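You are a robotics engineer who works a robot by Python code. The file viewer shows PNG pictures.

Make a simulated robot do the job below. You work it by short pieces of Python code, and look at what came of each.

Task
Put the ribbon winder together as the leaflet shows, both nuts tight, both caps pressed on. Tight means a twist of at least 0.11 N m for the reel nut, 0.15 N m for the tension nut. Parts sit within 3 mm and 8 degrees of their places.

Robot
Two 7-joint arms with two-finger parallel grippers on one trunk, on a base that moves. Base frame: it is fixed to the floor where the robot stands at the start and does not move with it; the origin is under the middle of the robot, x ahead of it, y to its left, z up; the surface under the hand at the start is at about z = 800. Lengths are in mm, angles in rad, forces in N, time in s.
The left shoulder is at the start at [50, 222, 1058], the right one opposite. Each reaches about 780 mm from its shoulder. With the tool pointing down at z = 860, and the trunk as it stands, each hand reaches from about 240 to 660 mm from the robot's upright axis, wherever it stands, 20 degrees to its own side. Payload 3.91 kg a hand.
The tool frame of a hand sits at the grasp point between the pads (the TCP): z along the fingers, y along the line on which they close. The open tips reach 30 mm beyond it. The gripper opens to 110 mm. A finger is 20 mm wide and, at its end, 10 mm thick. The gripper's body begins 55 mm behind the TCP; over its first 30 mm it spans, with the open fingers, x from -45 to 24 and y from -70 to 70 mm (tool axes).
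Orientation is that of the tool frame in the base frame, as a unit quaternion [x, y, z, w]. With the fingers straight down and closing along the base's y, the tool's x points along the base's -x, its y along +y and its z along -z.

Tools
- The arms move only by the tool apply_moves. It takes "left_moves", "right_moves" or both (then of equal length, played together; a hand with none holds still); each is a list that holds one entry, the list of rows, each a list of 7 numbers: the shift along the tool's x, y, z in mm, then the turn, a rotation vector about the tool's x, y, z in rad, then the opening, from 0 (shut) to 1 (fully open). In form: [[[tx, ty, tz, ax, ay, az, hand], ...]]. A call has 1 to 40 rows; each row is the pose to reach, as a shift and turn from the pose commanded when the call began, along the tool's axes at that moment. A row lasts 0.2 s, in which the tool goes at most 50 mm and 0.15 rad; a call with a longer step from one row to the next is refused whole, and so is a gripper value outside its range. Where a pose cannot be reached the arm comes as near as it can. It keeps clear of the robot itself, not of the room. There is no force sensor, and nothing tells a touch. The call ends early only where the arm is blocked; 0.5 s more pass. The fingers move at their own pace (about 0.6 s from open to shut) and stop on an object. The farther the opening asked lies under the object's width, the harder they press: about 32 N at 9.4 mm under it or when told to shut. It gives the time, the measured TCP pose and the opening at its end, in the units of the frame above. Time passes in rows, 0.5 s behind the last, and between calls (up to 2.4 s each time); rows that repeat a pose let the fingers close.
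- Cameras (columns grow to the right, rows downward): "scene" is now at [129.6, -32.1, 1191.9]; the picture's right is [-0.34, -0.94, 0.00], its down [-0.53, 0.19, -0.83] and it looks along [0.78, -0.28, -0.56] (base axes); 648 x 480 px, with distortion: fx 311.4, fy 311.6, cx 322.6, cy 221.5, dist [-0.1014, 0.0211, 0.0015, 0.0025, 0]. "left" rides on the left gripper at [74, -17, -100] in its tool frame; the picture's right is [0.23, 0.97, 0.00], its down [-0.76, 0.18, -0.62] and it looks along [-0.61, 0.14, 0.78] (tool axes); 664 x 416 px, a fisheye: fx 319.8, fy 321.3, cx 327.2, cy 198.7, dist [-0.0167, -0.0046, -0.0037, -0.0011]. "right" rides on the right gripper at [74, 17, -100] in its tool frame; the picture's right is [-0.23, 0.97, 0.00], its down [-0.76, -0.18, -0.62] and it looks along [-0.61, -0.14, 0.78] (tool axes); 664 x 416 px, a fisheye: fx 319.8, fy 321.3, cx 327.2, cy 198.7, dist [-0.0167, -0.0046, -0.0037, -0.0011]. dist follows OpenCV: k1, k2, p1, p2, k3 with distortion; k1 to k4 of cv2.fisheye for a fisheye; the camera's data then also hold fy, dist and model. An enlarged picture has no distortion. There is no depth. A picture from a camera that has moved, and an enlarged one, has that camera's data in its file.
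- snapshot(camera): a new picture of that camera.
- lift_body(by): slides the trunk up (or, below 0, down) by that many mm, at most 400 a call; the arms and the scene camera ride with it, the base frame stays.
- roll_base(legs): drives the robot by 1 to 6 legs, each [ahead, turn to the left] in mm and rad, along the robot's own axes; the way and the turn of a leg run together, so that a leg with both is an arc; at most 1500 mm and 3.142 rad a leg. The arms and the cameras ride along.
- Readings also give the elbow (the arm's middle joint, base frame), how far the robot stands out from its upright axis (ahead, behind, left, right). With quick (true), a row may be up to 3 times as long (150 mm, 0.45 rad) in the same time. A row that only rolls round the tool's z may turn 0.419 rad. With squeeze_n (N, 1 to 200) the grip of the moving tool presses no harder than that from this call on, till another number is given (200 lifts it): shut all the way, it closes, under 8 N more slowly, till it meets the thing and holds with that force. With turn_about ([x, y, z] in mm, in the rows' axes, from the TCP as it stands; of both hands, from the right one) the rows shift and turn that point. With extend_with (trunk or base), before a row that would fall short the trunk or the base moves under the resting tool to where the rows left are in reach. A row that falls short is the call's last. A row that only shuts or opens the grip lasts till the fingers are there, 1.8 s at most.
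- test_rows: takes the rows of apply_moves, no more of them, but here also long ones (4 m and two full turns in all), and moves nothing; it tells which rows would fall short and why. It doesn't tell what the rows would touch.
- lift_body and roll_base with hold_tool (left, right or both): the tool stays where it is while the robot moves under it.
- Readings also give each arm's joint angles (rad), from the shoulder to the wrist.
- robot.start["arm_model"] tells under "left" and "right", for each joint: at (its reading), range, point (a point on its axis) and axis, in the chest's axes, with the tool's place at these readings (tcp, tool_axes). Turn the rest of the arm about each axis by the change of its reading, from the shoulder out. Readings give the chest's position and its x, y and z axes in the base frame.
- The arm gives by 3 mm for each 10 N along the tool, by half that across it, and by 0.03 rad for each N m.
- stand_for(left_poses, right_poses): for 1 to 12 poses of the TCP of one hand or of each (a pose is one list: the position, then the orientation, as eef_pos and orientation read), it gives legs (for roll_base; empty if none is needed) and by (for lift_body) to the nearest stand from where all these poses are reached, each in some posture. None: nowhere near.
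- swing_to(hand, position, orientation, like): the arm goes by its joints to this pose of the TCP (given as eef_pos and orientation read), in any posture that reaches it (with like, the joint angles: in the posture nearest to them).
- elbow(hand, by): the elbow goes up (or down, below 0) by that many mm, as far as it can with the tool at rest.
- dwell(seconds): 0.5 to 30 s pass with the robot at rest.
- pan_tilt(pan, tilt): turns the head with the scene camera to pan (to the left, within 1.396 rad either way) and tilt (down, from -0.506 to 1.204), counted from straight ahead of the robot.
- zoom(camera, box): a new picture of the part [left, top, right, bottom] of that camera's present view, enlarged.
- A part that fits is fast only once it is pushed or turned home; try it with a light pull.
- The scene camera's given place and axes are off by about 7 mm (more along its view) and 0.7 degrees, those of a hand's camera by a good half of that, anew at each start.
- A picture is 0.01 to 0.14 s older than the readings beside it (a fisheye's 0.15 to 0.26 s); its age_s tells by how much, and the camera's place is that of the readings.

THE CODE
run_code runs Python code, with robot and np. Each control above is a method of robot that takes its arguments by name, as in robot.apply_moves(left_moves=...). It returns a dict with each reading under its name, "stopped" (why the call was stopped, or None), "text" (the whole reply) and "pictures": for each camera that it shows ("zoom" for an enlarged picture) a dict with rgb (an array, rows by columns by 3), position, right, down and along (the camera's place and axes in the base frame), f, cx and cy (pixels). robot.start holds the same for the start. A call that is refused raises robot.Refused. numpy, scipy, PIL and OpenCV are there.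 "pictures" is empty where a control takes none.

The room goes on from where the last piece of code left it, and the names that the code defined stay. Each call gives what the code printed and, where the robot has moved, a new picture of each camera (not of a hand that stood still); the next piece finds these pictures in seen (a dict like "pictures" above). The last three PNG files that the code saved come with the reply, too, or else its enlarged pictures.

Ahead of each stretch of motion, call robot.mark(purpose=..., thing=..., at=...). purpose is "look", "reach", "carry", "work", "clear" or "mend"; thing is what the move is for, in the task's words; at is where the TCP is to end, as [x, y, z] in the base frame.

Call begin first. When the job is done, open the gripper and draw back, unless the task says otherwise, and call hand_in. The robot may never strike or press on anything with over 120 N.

Request:
begin()

```text
The code runs in /workdir/runs/start0.
t: 0.0
left_eef_pos: [448.0, -24.5, 1099.1]
left_orientation: [-0.001, 1.0, -0.001, 0.0]
left_width: 110.1
left_joint angles: [2.018, 0.037, -1.435, 1.086, -1.229, 1.901, -2.002]
left_elbow: [317.0, 213.2, 1192.2]
right_eef_pos: [345.6, -310.3, 1115.4]
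right_orientation: [0.0, 1.0, 0.0, 0.0]
right_width: 110.1
right_joint angles: [-0.141, 2.264, 0.565, 1.798, -0.813, 1.71, -2.604]
right_elbow: [96.8, -444.9, 1251.3]
trunk travel left (down, up): [-300.0, 182.0]
robot x, y, heading: [0.6, 1.6, 0.001]
stands out: [493.0, 293.0, 293.0, 519.0]
chest position: [-0.4, -0.3, 1059.3]
chest axes: [[1.0, 0.0, 0.0], [0.0, 1.0, 0.0], [0.0, 0.0, 1.0]]
head pan, tilt: [-0.344, 0.599]
at 0 s; pictures: scene, right, left
```

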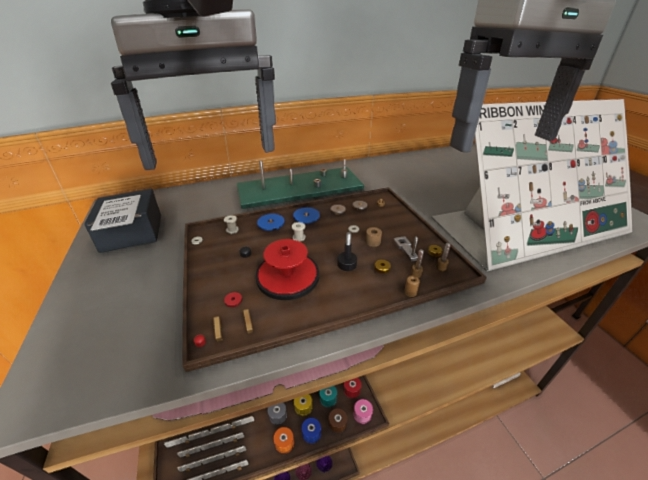

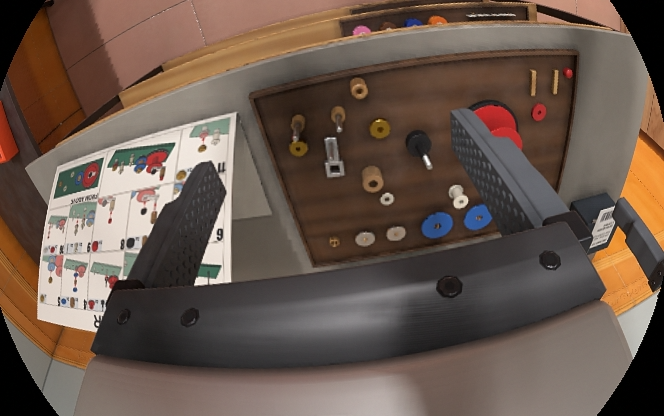

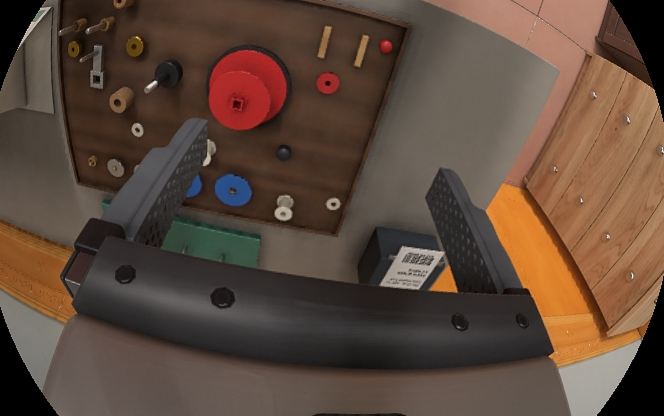

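```python
print(robot.start.keys())
for k,v in robot.start['pictures'].items():
    print(k,{a:(b if a!='rgb' else b.shape) for a,b in v.items()})
print(robot.start['arm_model'])
from PIL import Image
r=robot.zoom(camera='scene',box=[470,90,648,275])
print(r['text'])
print({a:(b if a!='rgb' else b.shape) for a,b in r['pictures']['zoom'].items()})
```

```text
dict_keys(['stopped', 'text', 't', 'left_eef_pos', 'left_orientation', 'left_width', 'left_joint angles', 'left_elbow', 'right_eef_pos', 'right_orientation', 'right_width', 'right_joint angles', 'right_elbow', 'trunk travel left (down, up)', 'robot x, y, heading', 'stands out', 'chest position', 'chest axes', 'head pan, tilt', 'pictures', 'arm_model'])
scene {'position': array([ 129.6,  -32.1, 1191.9]), 'right': array([-0.3371, -0.9415,  0.    ]), 'down': array([-0.5304,  0.1899, -0.8262]), 'along': array([ 0.7778, -0.2785, -0.5634]), 'f': 311.4, 'cx': 322.6, 'cy': 221.5, 'fy': 311.6, 'dist': array([-0.1014,  0.0211,  0.0015,  0.0025,  0.    ]), 'model': 'radial', 'age_s': 0.031, 'rgb': (480, 648, 3)}
right {'position': array([ 273.7, -294.6, 1215.3]), 'right': array([2.278e-01, 9.738e-01, 2.000e-04]), 'down': array([ 0.7616, -0.1782,  0.6231]), 'along': array([ 0.6067, -0.1418, -0.7821]), 'f': 319.8, 'cx': 327.2, 'cy': 198.7, 'fy': 321.3, 'dist': array([-0.0167, -0.0046, -0.0037, -0.0011]), 'model': 'fisheye', 'age_s': 0.242, 'rgb': (416, 664, 3)}
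left {'position': array([ 374.9,  -41.5, 1198.8]), 'right': array([-0.2285,  0.9735, -0.0015]), 'down': array([0.7615, 0.1796, 0.6229]), 'along': array([ 0.6066,  0.1412, -0.7823]), 'f': 319.8, 'cx': 327.2, 'cy': 198.7, 'fy': 321.3, 'dist': array([-0.0167, -0.0046, -0.0037, -0.0011]), 'model': 'fisheye', 'age_s': 0.232, 'rgb': (416, 664, 3)}
{'left': {'at': [2.01778, 0.03683, -1.43379, 1.08594, -1.22854, 1.90066, -2.00277], 'range': [[-1.15192, 2.96706], [-0.40143, 2.56563], [-2.56563, 2.56563], [0.03491, 2.51327], [-2.86234, 2.86234], [-2.00713, 2.00713], [-3.00197, 3.00197]], 'point': [[50.0, 157.8, 0.0], [50.0, 222.2, 0.0], [130.5, 225.5, 38.6], [317.7, 213.4, 131.3], [370.4, 144.1, 167.5], [448.1, -24.1, 231.0], [448.1, -24.1, 176.0]], 'axis': [[0.0, -1.0, 0.0], [-0.4322, 0.0, 0.9018], [-0.9012, -0.0368, -0.4319], [0.4327, -0.1364, -0.8912], [-0.3968, 0.8588, -0.3241], [0.9078, 0.4195, 0.0], [-0.0001, 0.0002, 1.0]], 'slides': [False, False, False, False, False, False, False], 'tcp': [448.2, -24.1, 41.0], 'tool_axes': [[-1.0, -0.001, -0.0001], [-0.001, 1.0, -0.0002], [0.0001, -0.0002, -1.0]]}, 'right': {'at': [-0.14102, 2.26317, 0.56514, 1.79769, -0.81263, 1.71095, -2.60455], 'range': [[-1.15192, 2.96706], [-0.40143, 2.56563], [-2.56563, 2.56563], [0.03491, 2.51327], [-2.86234, 2.86234], [-2.00713, 2.00713], [-3.00197, 3.00197]], 'point': [[50.0, -157.8, 0.0], [50.0, -222.2, 0.0], [58.0, -291.0, 56.4], [94.6, -444.5, 193.9], [178.8, -411.3, 220.4], [345.4, -312.1, 247.8], [345.4, -312.1, 192.8]], 'axis': [[0.0, -1.0, 0.0], [-0.9901, 0.0, 0.1405], [0.0897, -0.7697, 0.632], [-0.4389, 0.5391, 0.7188], [0.851, 0.5062, 0.1398], [-0.5112, 0.8594, -0.0002], [0.0003, -0.0001, -1.0]], 'slides': [False, False, False, False, False, False, False], 'tcp': [345.5, -312.2, 57.8], 'tool_axes':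 [[-1.0, 0.0004, -0.0003], [0.0004, 1.0, -0.0001], [0.0003, -0.0001, -1.0]]}}
2.34 times; it has an f, cx and cy of its own
{'position': array([ 129.6,  -32.1, 1191.9]), 'right': array([-0.3371, -0.9415,  0.    ]), 'down': array([-0.5304,  0.1899, -0.8262]), 'along': array([ 0.7778, -0.2785, -0.5634]), 'f': 729.2, 'cx': -275.4, 'cy': 344.8, 'age_s': 0.031, 'rgb': (481, 648, 3)}
at 0 s; pictures: 002_zoom.png
```

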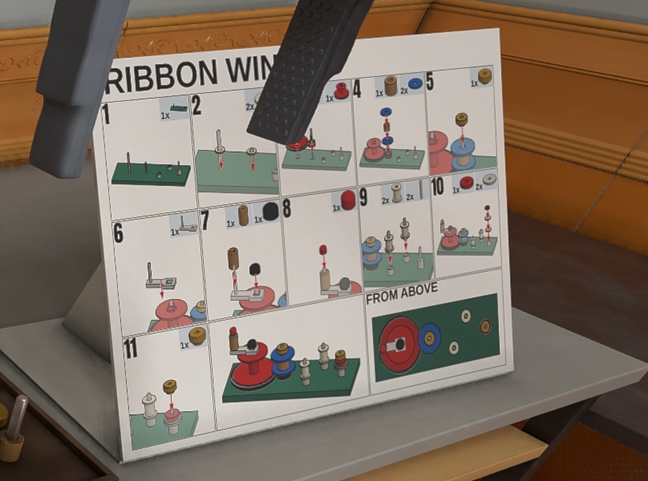

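```python
import cv2
def Z(cam,box,name=None):
    r=robot.zoom(camera=cam,box=box)
    p=r['pictures']['zoom']
    if name: Image.fromarray(p['rgb']).save(name)
    return p
a=Z('scene',[475,112,560,180])
b=Z('scene',[550,105,635,175])
c=Z('scene',[480,158,565,222])
d=Z('scene',[555,150,640,214])
e=Z('scene',[485,205,570,270])
f=Z('scene',[555,192,640,256])
def cat(ps,name,s=1.0):
    ims=[p['rgb'] if isinstance(p,dict) else p for p in ps]
    h=max(i.shape[0] for i in ims)
    ims=[np.pad(i,((0,h-i.shape[0]),(0,0),(0,0))) for i in ims]
    im=np.hstack(ims)
    if s!=1: im=cv2.resize(im,None,fx=s,fy=s,interpolation=cv2.INTER_CUBIC)
    Image.fromarray(im).save(name)
cat([a,b],'l1.png',1.3);cat([c,d],'l2.png',1.3);cat([e,f],'l3.png',1.3)
```

```text
at 0 s; pictures: l1.png, l2.png, l3.png
```

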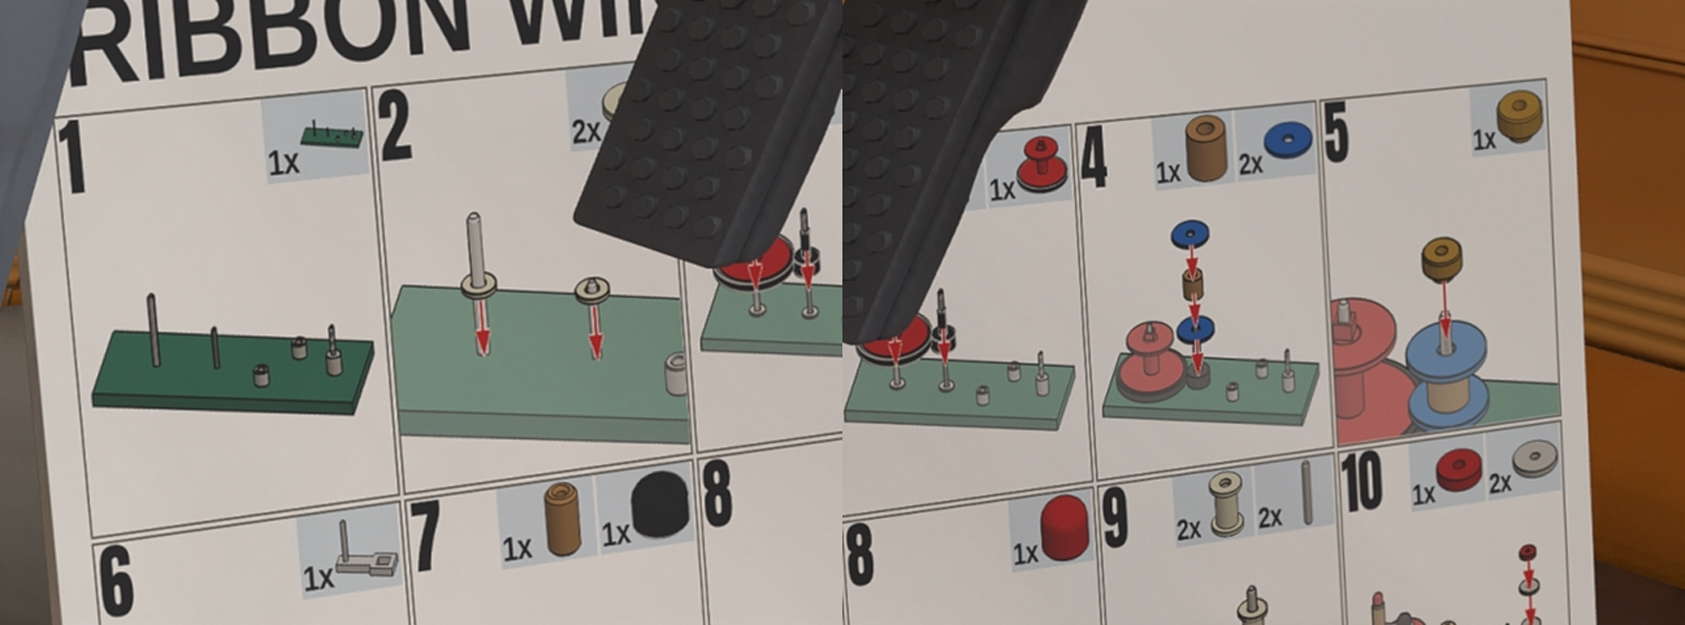

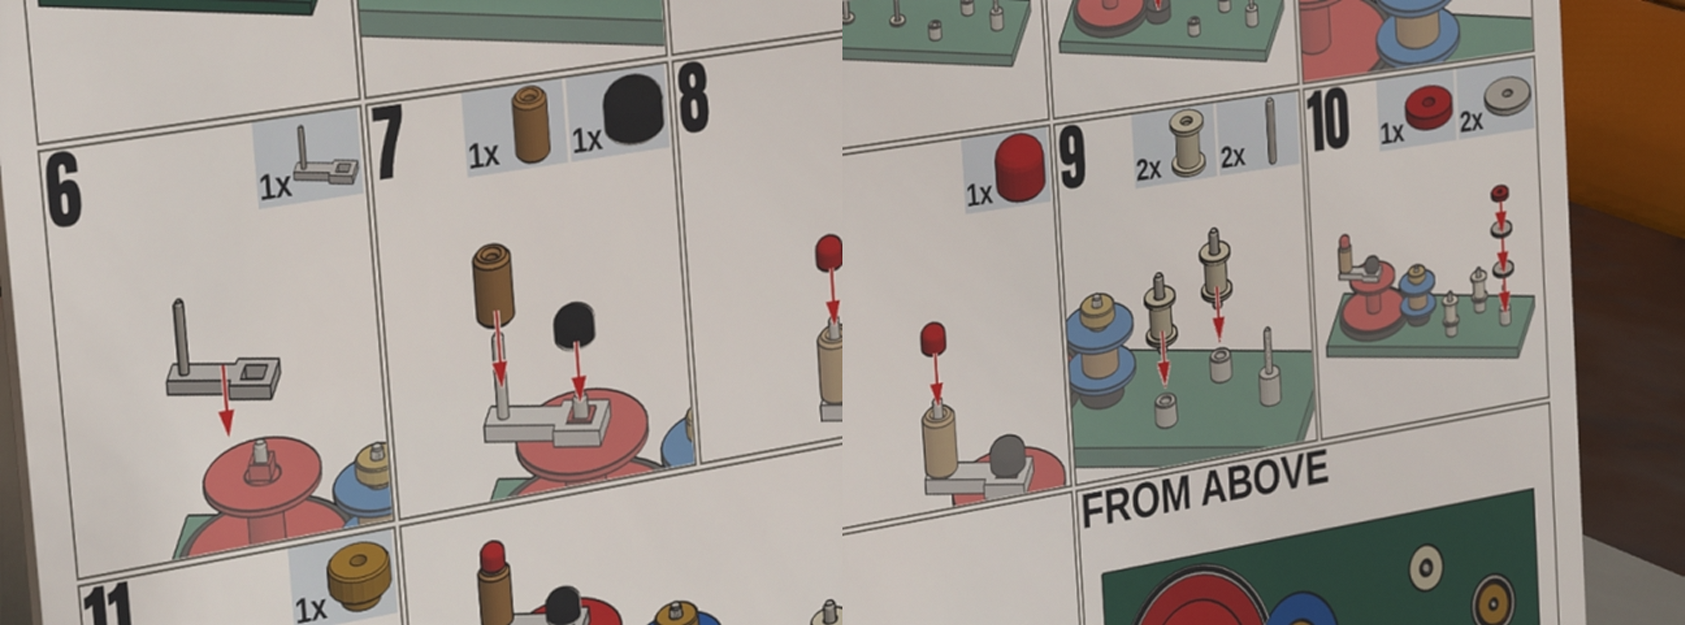

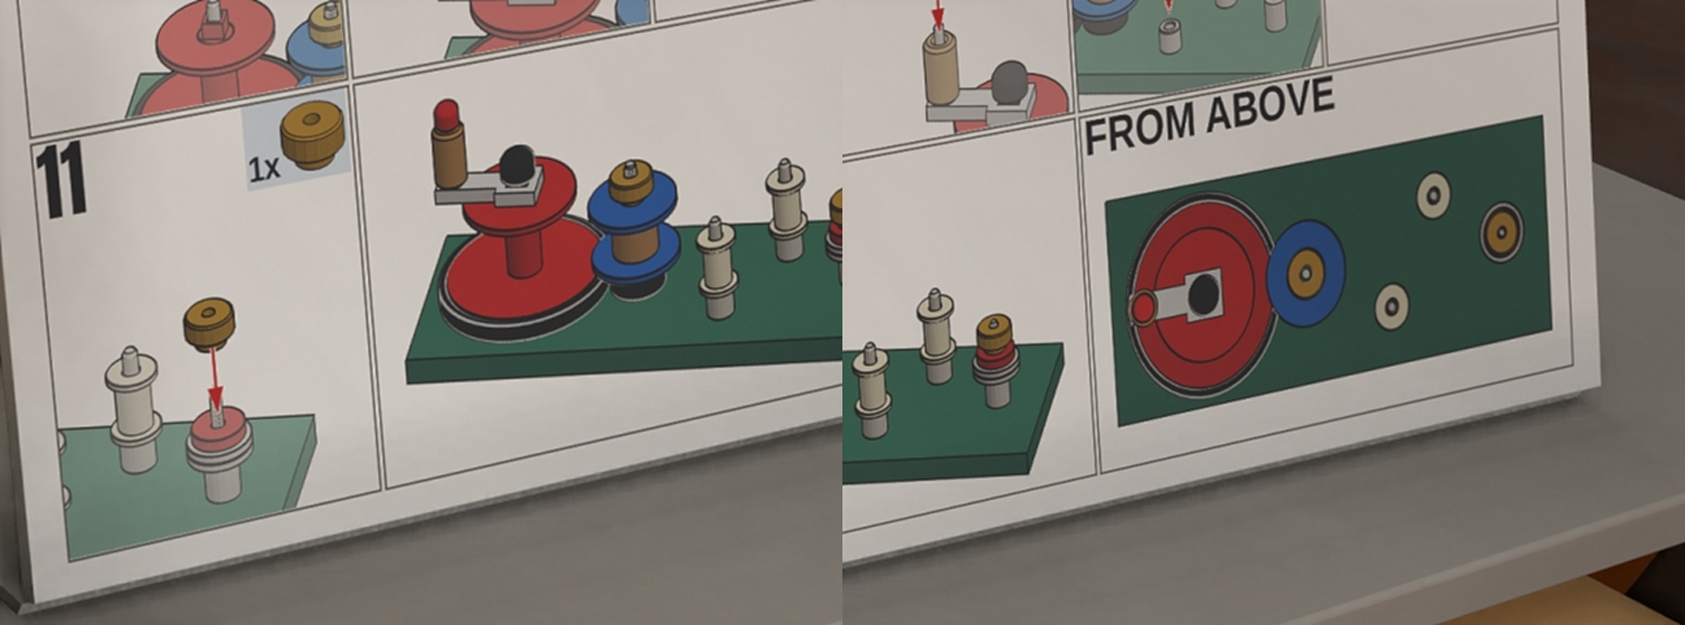

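```python
a=Z('scene',[225,145,375,215],'t1.png')
b=Z('scene',[180,195,340,315],'t2.png')
c=Z('scene',[320,185,480,305],'t3.png')
for p in (a,b,c): print(p['rgb'].shape,p['f'],p['cx'],p['cy'])
```

```text
(481, 648, 3) 1324.7 423.5 420.3
(481, 648, 3) 1213.1 577.2 105.9
(481, 648, 3) 1215.0 13.4 146.3
at 0 s; pictures: t1.png, t2.png, t3.png
```

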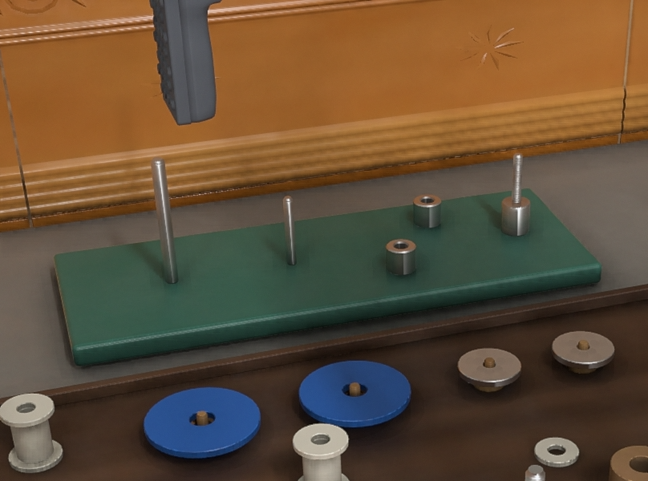

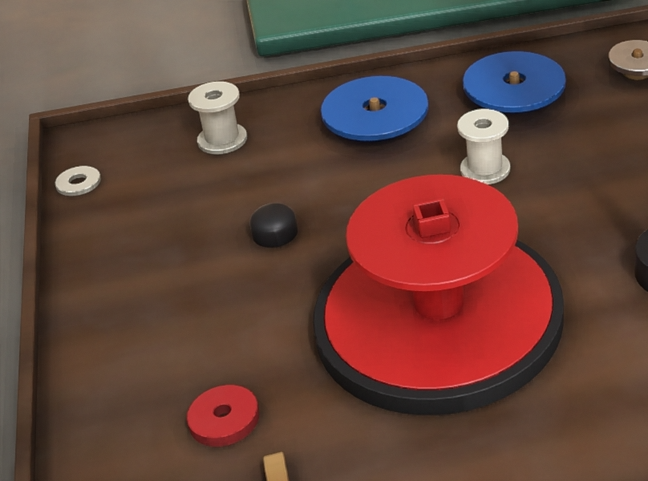

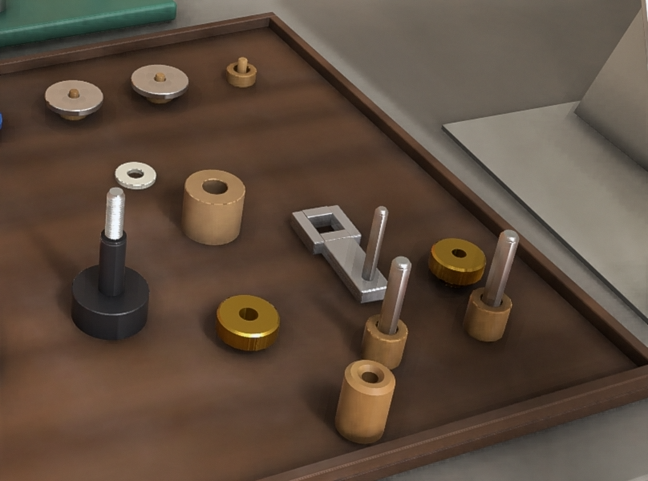

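```python
a=Z('scene',[365,225,465,300])
b=Z('scene',[325,190,405,275])
cat([a,b],'t1.png',1.3)
c=Z('scene',[185,280,275,355])
d=Z('scene',[245,228,335,300])
cat([c,d],'t2.png',1.3)
e=Z('right',[280,70,400,215])
f=Z('right',[315,120,500,255])
cat([e,f],'t3.png',1.3)
```

```text
at 0 s; pictures: t1.png, t2.png, t3.png
```

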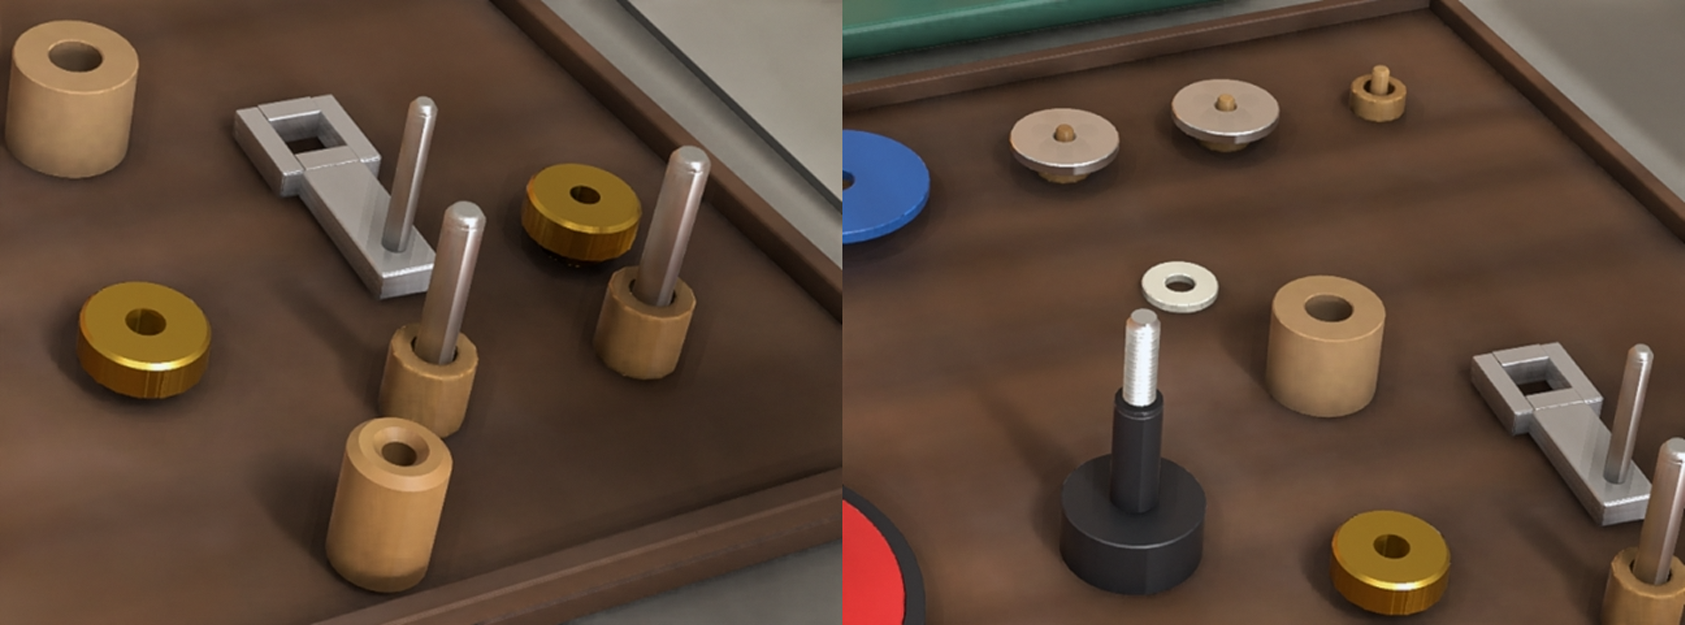

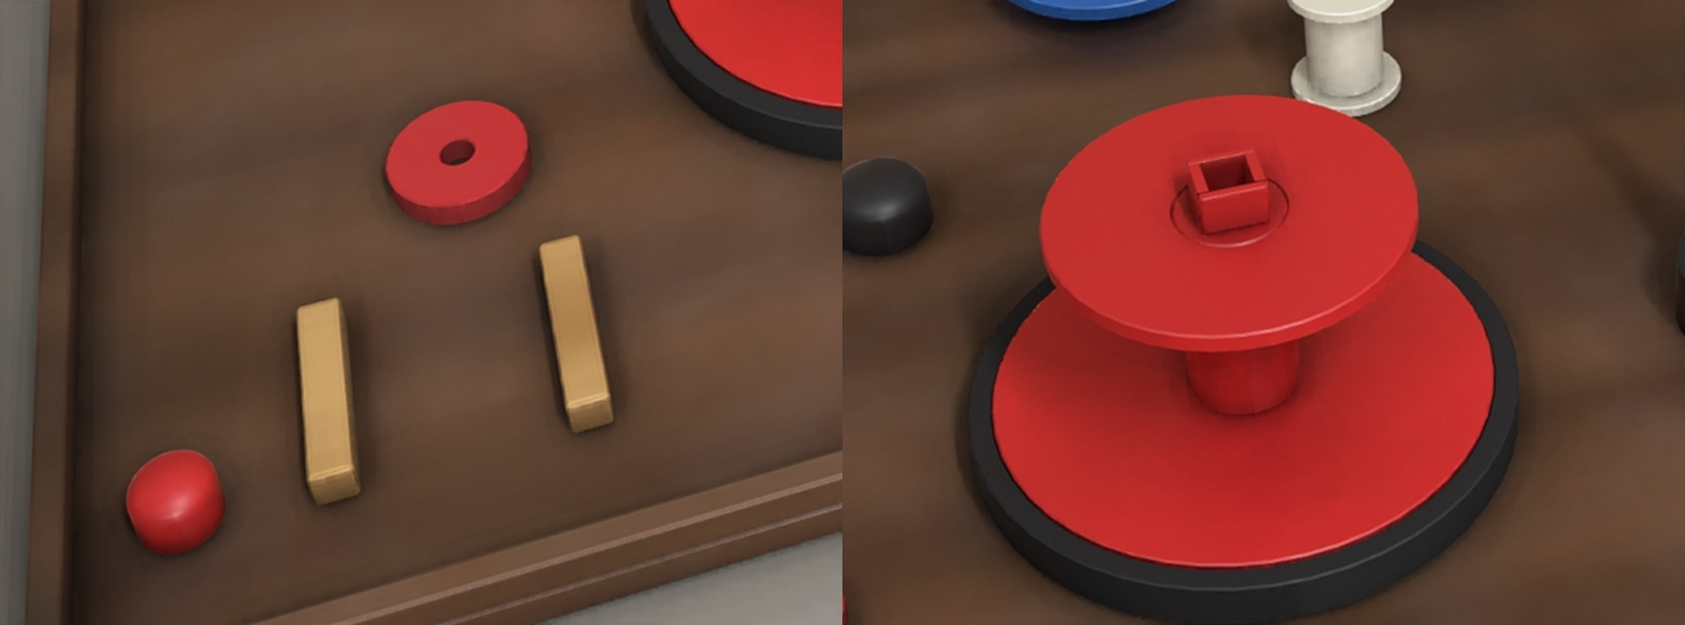

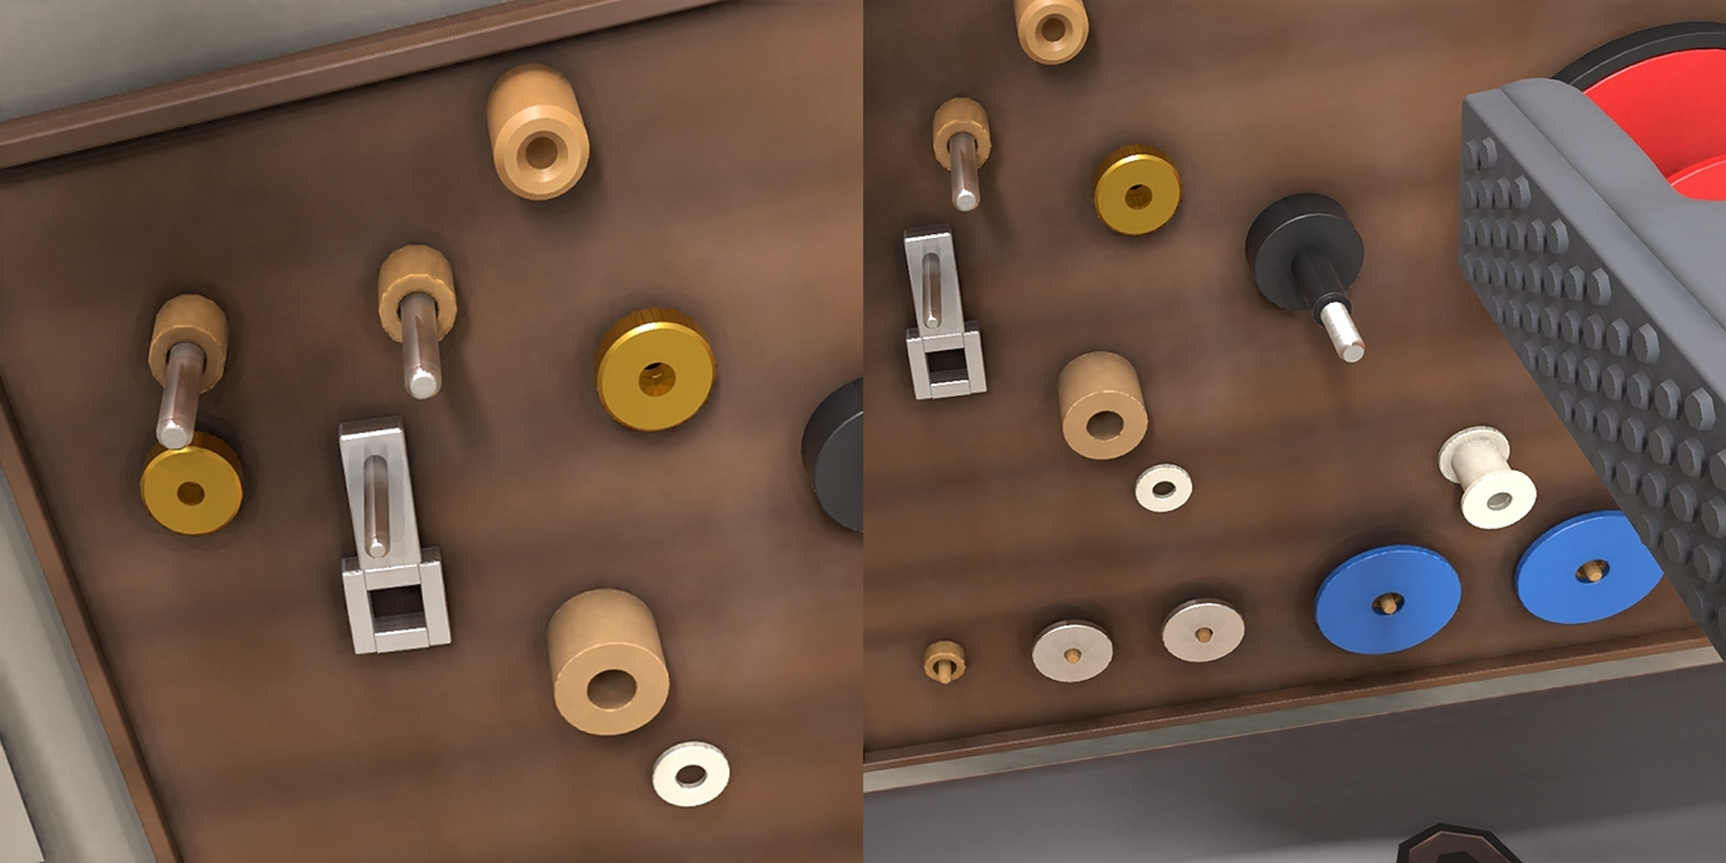

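```python
from scipy.spatial.transform import Rotation as Rot
from scipy.optimize import least_squares
np.set_printoptions(precision=2,suppress=True,linewidth=160)
def camR(p):
    M=np.stack([p['right'],p['down'],p['along']],1)
    U,S,Vt=np.linalg.svd(M); return U@Vt
def cray(p,u,v):
    x=(u-p['cx'])/p['f']; y=(v-p['cy'])/p.get('fy',p['f'])
    m=p.get('model')
    if m=='fisheye':
        td=np.hypot(x,y); th=td; k=p['dist']
        for i in range(20): th=td/(1+k[0]*th**2+k[1]*th**4+k[2]*th**6+k[3]*th**8)
        s=np.sin(th)/max(td,1e-9)
        return np.array([x*s,y*s,np.cos(th)])
    if m=='radial':
        q=cv2.undistortPointsIter(np.array([[[x,y]]],float),np.eye(3),np.array(p['dist']),None,None,(3,50,1e-9))[0,0]
        x,y=q
    d=np.array([x,y,1.]); return d/np.linalg.norm(d)
def ray(p,u,v): return np.array(p['position'],float),camR(p)@cray(p,u,v)
def onz(p,u,v,z):
    o,d=ray(p,u,v); return o+d*(z-o[2])/d[2]
def tri(obs):
    A=np.zeros((3,3));b=np.zeros(3);rs=[ray(*o) for o in obs]
    for o,d in rs:
        P=np.eye(3)-np.outer(d,d);A+=P;b+=P@o
    X=np.linalg.solve(A,b)
    return X,np.array([np.linalg.norm(np.cross(X-o,d)) for o,d in rs])
S0=robot.start['pictures']
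sc,lc,rc=S0['scene'],S0['left'],S0['right']
print('washerL',tri([(sc,197,241),(lc,333,204)]))
print('washerR',tri([(sc,353,229.5),(lc,137,130),(rc,387,199)]))
print('blue1',tri([(sc,271,220.5),(lc,232,190),(rc,479,217)]))
print('nut1',tri([(sc,382,264),(lc,135,46),(rc,379,129)]))
print('felt',tri([(sc,233,298),(lc,328,83),(rc,539,112)]))
for n,uv in dict(e1=(0,457),e2=(640,246),e3=(300,372),t1=(186,368),t2=(484,281),t3=(389,189),t4=(185,224),b1=(238,206),b2=(364,190)).items(): print(n,onz(sc,*uv,800))
L1=Z('left',[190,10,400,130]);L2=Z('left',[170,130,360,250]);L3=Z('left',[50,0,200,190]);L4=Z('left',[130,200,290,290])
cat([L1,L2],'t1.png',1.3);cat([L3,L4],'t2.png',1.3)
```

```text
washerL (array([695.25,  44.1 , 796.99]), array([1.36, 1.36]))
washerR (array([ 607.88, -273.91,  813.87]), array([4.87, 5.64, 1.08]))
blue1 (array([ 675.43, -113.63,  828.53]), array([2.94, 3.91, 1.4 ]))
nut1 (array([ 476.37, -269.1 ,  825.79]), array([2.55, 2.71, 1.56]))
felt (array([490.82, -11.28, 820.09]), array([1.19, 3.25, 2.23]))
e1 [352.14 276.85 800.  ]
e2 [ 351.07 -844.1   800.  ]
e3 [347.89 -78.16 800.  ]
t1 [401.8   67.83 800.  ]
t2 [ 396.94 -433.18  800.  ]
t3 [ 755.44 -443.17  800.  ]
t4 [766.46  70.29 800.  ]
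b1 [803.3  -54.41 800.  ]
b2 [ 772.41 -377.87  800.  ]
at 0 s; pictures: t1.png, t2.png
```

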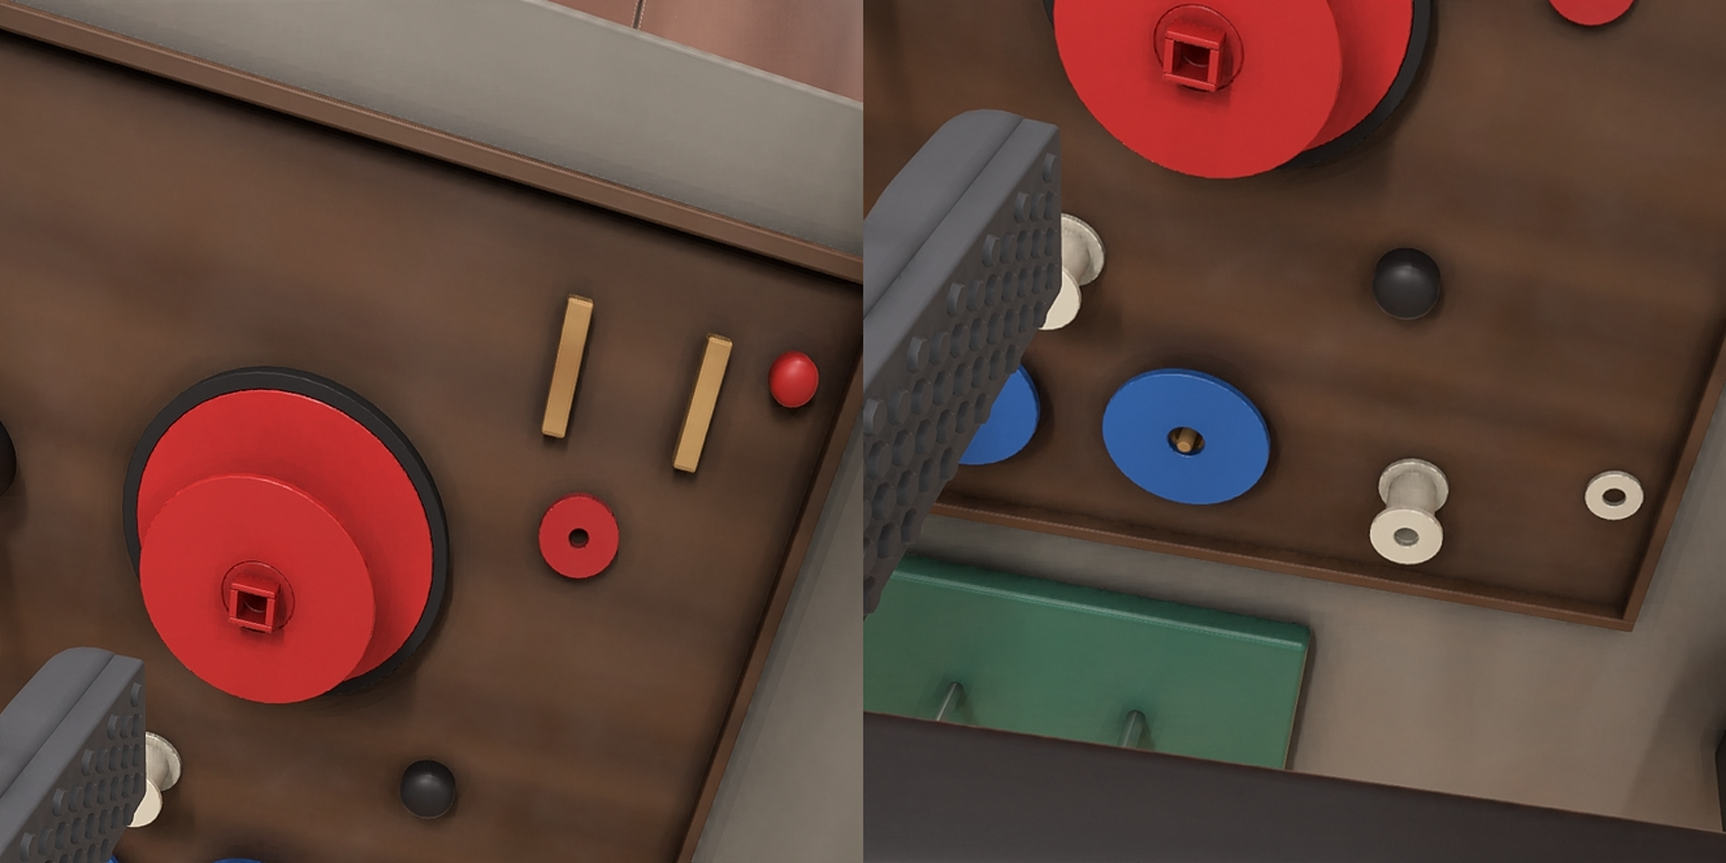

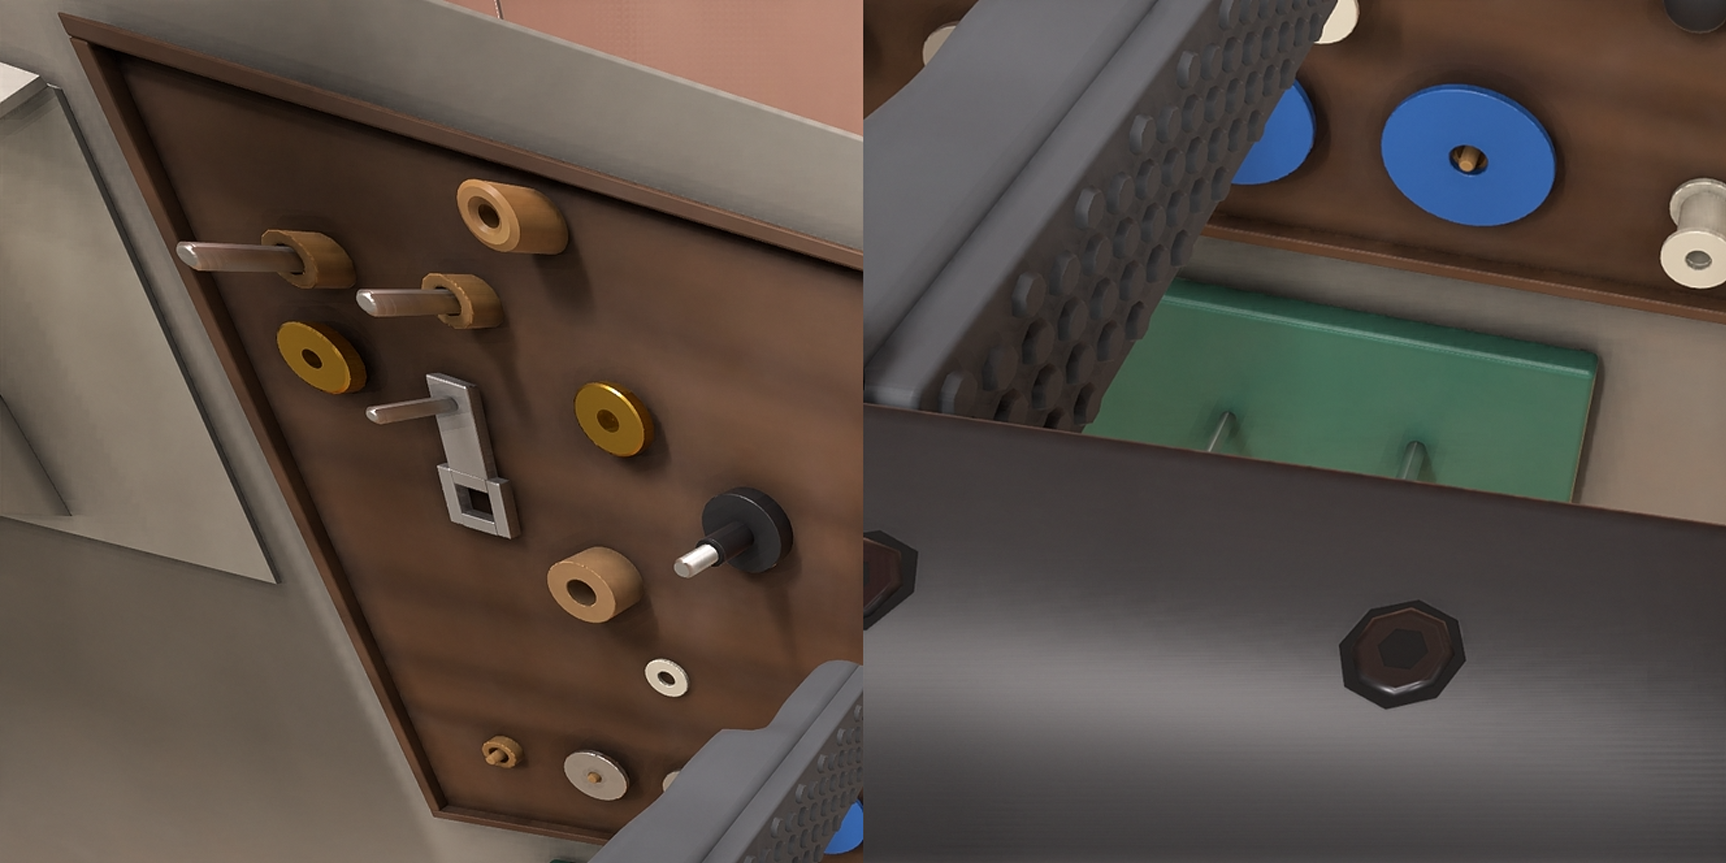

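```python
def side(ps,name,s=1.3): cat(ps,name,s)
def px(ps,x,y,s=1.3):
    # pixel in a side-by-side picture -> (picture,u,v)
    u=(x+0.5)/s-0.5; v=(y+0.5)/s-0.5
    for p in ps:
        w=p['rgb'].shape[1]
        if u<w: return (p,u,v)
        u-=w
def onx(p,u,v,x):
    o,d=ray(p,u,v); return o+d*(x-o[0])/d[0]
for uv in [(400,425),(580,343),(470,430),(535,398),(300,410),(640,262)]: print(uv,onx(sc,*uv,360))
B1=Z('scene',[230,150,310,210]);B2=Z('scene',[295,145,375,205])
side([B1,B2],'t1.png')
for p in (B1,B2):print(p['rgb'].shape)
qd=[0,1,0,0]
for x in (700,760,800,830,860):
    r=robot.stand_for(right_poses=[[x,-200,870]+qd])
    print(x,r['text'])
```

```text
(400, 425) [ 360.   -307.45  400.87]
(580, 343) [ 360.   -963.64  373.82]
(470, 430) [ 360.   -644.03   48.51]
(535, 398) [ 360.   -965.84   23.06]
(300, 410) [360.   -74.98 663.25]
(640, 262) [ 360.   -947.28  714.01]
(481, 648, 3)
(481, 648, 3)
700 legs: [[0.0, -1.571], [75.0, 0.0], [0.0, 2.618]]
by: 0.0
760 legs: [[0.0, -1.571], [75.0, 0.0], [0.0, 2.618]]
by: 0.0
800 legs: None
by: None
830 legs: None
by: None
860 legs: None
by: None
at 0 s; pictures: scene, t1.png
```

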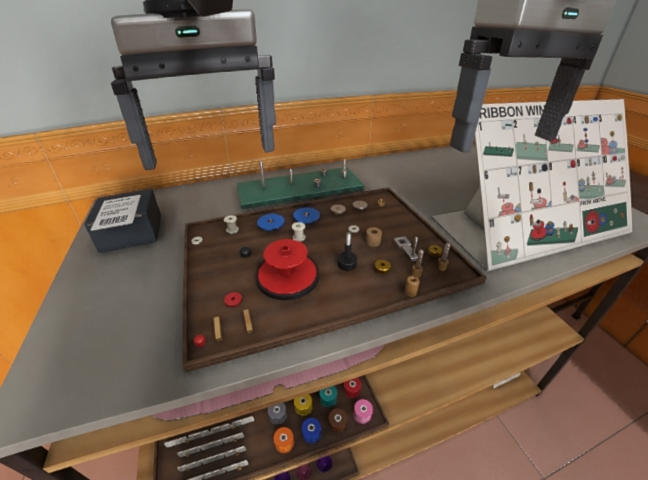

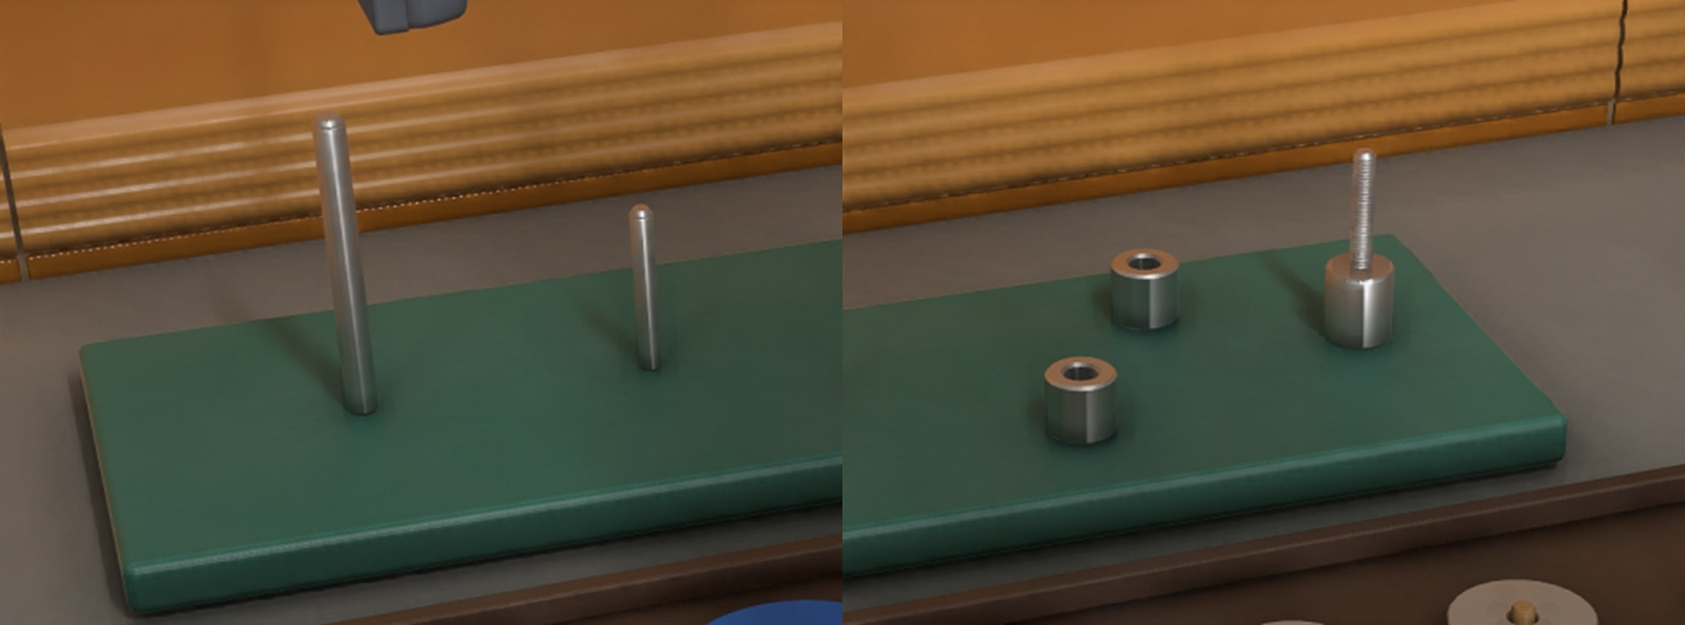

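```python
s2=dict(position=sc['position'],right=sc['right'],down=sc['down'],along=sc['along'],f=1213.1,cx=577.2,cy=105.9)
O={}
def add(cam,ps,dct,s=1.3):
    for k,uv in dct.items():
        O.setdefault(k,[]).append((cam,)+(px(ps,*uv,s) if isinstance(ps,list) else (ps,)+uv))
add('left',[L1,L2],dict(felt=(578,537),spool=(251,609),blue1=(1184,446),rollL=(1406,536),washL=(1614,495),trayFL=(1632,630),p1b=(1135,718),p2b=(955,688)))
add('left',[L3,L4],dict(handle=(485,213),pinA=(365,302),pinB=(185,253),nut2=(311,357),nut1=(607,418),cpin=(372,414),csq=(473,501),core=(581,593),spin=(683,568),washR=(666,678),peg=(490,757),disc2=(592,778)))
add('right',[e,f],dict(handle=(540,152),pinA=(423,384),pinB=(174,435),nut1=(657,378),nut2=(191,492),cpin=(377,549),csq=(397,609),core=(611,689),washR=(690,775),spin=(1353,353),rollR=(1499,501),blue2=(1388,607),blue1=(1595,572),disc1=(1204,635),disc2=(1073,657),peg=(945,679)))
add('scene',[a,b],dict(core=(75,56),csq=(308,133),cpin=(423,103),pinA=(465,210),pinB=(691,155),nut1=(145,321),nut2=(585,194),handle=(399,446),disc1=(1065,128),disc2=(1226,98),peg=(1380,69),washR=(1180,284),spin=(1143,316)))
add('scene',[c,d],dict(felt=(457,152),spool=(1227,172)))
add('scene',s2,dict(washL=(78,180),rollL=(213,94),blue1=(374,100),blue2=(514,74),rollR=(483,123),trayFL=(29,114)))
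add('scene',[B1,B2],dict(p1b=(361,406),p2b=(650,364)))
CAL={k:np.zeros(6) for k in ('scene','left','right')}
def cpose(p,cal):
    R=camR(p); return np.array(p['position'],float)+R@cal[:3], R@Rot.from_rotvec(cal[3:]).as_matrix()
def rayc(cam,p,u,v,cal=None):
    o,R=cpose(p,CAL[cam] if cal is None else cal); return o,R@cray(p,u,v)
names=list(O)
X0=np.array([tri([o[1:] for o in O[n]])[0] for n in names])
cams=['scene','left','right']
sig={'scene':[4,4,6,.007,.007,.007],'left':[2.5,2.5,3,.005,.005,.005],'right':[2.5,2.5,3,.005,.005,.005]}
def res(x):
    cal={c_:x[6*i:6*i+6] for i,c_ in enumerate(cams)};X=x[18:].reshape(-1,3);r=[]
    for n,P in zip(names,X):
        for cam,p,u,v in O[n]:
            o,dd=rayc(cam,p,u,v,cal[cam]);w=P-o
            r+=list(np.cross(w/np.linalg.norm(w),dd)/0.001)
    for c_ in cams: r+=list(cal[c_]/sig[c_])
    r.append((X[names.index('washL')][2]-X[names.index('washR')][2])/0.3)
    r.append((X[names.index('disc1')][2]-X[names.index('disc2')][2])/0.3)
    r.append((X[names.index('rollL')][2]-X[names.index('rollR')][2])/0.3)
    return np.array(r)
sol=least_squares(res,np.r_[np.zeros(18),X0.ravel()],loss='soft_l1',x_scale='jac')
print(sol.cost)
for i,c_ in enumerate(cams): CAL[c_]=sol.x[6*i:6*i+6];print(c_,CAL[c_][:3],CAL[c_][3:]*1000)
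M0=dict(zip(names,sol.x[18:].reshape(-1,3)))
for n in names: print(n,M0[n])
def onzc(cam,p,u,v,z):
    o,dd=rayc(cam,p,u,v); return o+dd*(z-o[2])/dd[2]
zp=M0['p1b'][2]
for n,uv in dict(FL=(82,347),NL=(128,572),NR=(1565,420),FR=(1395,234),s1=(1081,428),s2=(1146,313),t=(1359,332)).items(): print(n,onzc('scene',*px([B1,B2],*uv),zp))
```

```text
8.764245199597196
scene [ 0.06 -1.55 -4.38] [ 5.9   3.27 -0.81]
left [ 0.67 -1.2  -0.68] [0.72 2.8  0.23]
right [-0.07  0.91  2.45] [-0.07 -0.44  2.28]
felt [491.48 -12.03 821.11]
spool [ 517.04 -108.26  879.03]
blue1 [ 677.74 -113.73  831.43]
rollL [688.22 -32.58 846.7 ]
washL [674.65  40.27 819.39]
trayFL [735.9   62.82 825.43]
p1b [ 835.65 -128.6   824.76]
p2b [ 833.93 -201.8   824.58]
handle [ 410.32 -286.64  847.79]
pinA [ 443.82 -319.31  872.02]
pinB [ 442.84 -373.38  872.6 ]
nut2 [ 478.09 -383.03  832.67]
nut1 [ 474.05 -268.53  832.17]
cpin [ 484.77 -338.39  865.03]
csq [ 526.91 -342.28  825.71]
core [ 553.32 -291.96  842.39]
spin [ 510.47 -217.02  886.86]
washR [ 605.48 -274.2   819.41]
peg [ 674.27 -375.34  833.39]
disc2 [ 675.7  -321.3   832.57]
rollR [ 616.28 -157.92  846.69]
blue2 [ 677.99 -193.29  831.05]
disc1 [ 675.47 -267.08  832.58]
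FL [891.33 -67.3  824.76]
NL [773.83 -63.44 824.76]
NR [ 767.43 -377.55  824.76]
FR [ 885.22 -382.75  824.76]
s1 [ 803.92 -261.86  824.76]
s2 [ 860.62 -299.71  824.76]
t [ 831.01 -348.67  824.76]
at 0 s; pictures: none, as the robot has not moved
```

```python
A1=Z('scene',[0,170,200,400]);A2=Z('left',[340,10,580,300])
side([A1,A2],'t1.png')
A3=Z('scene',[100,330,420,480]);A4=Z('right',[300,0,600,110])
side([A3,A4],'t2.png')
```

```text
at 0 s; pictures: t1.png, t2.png
```

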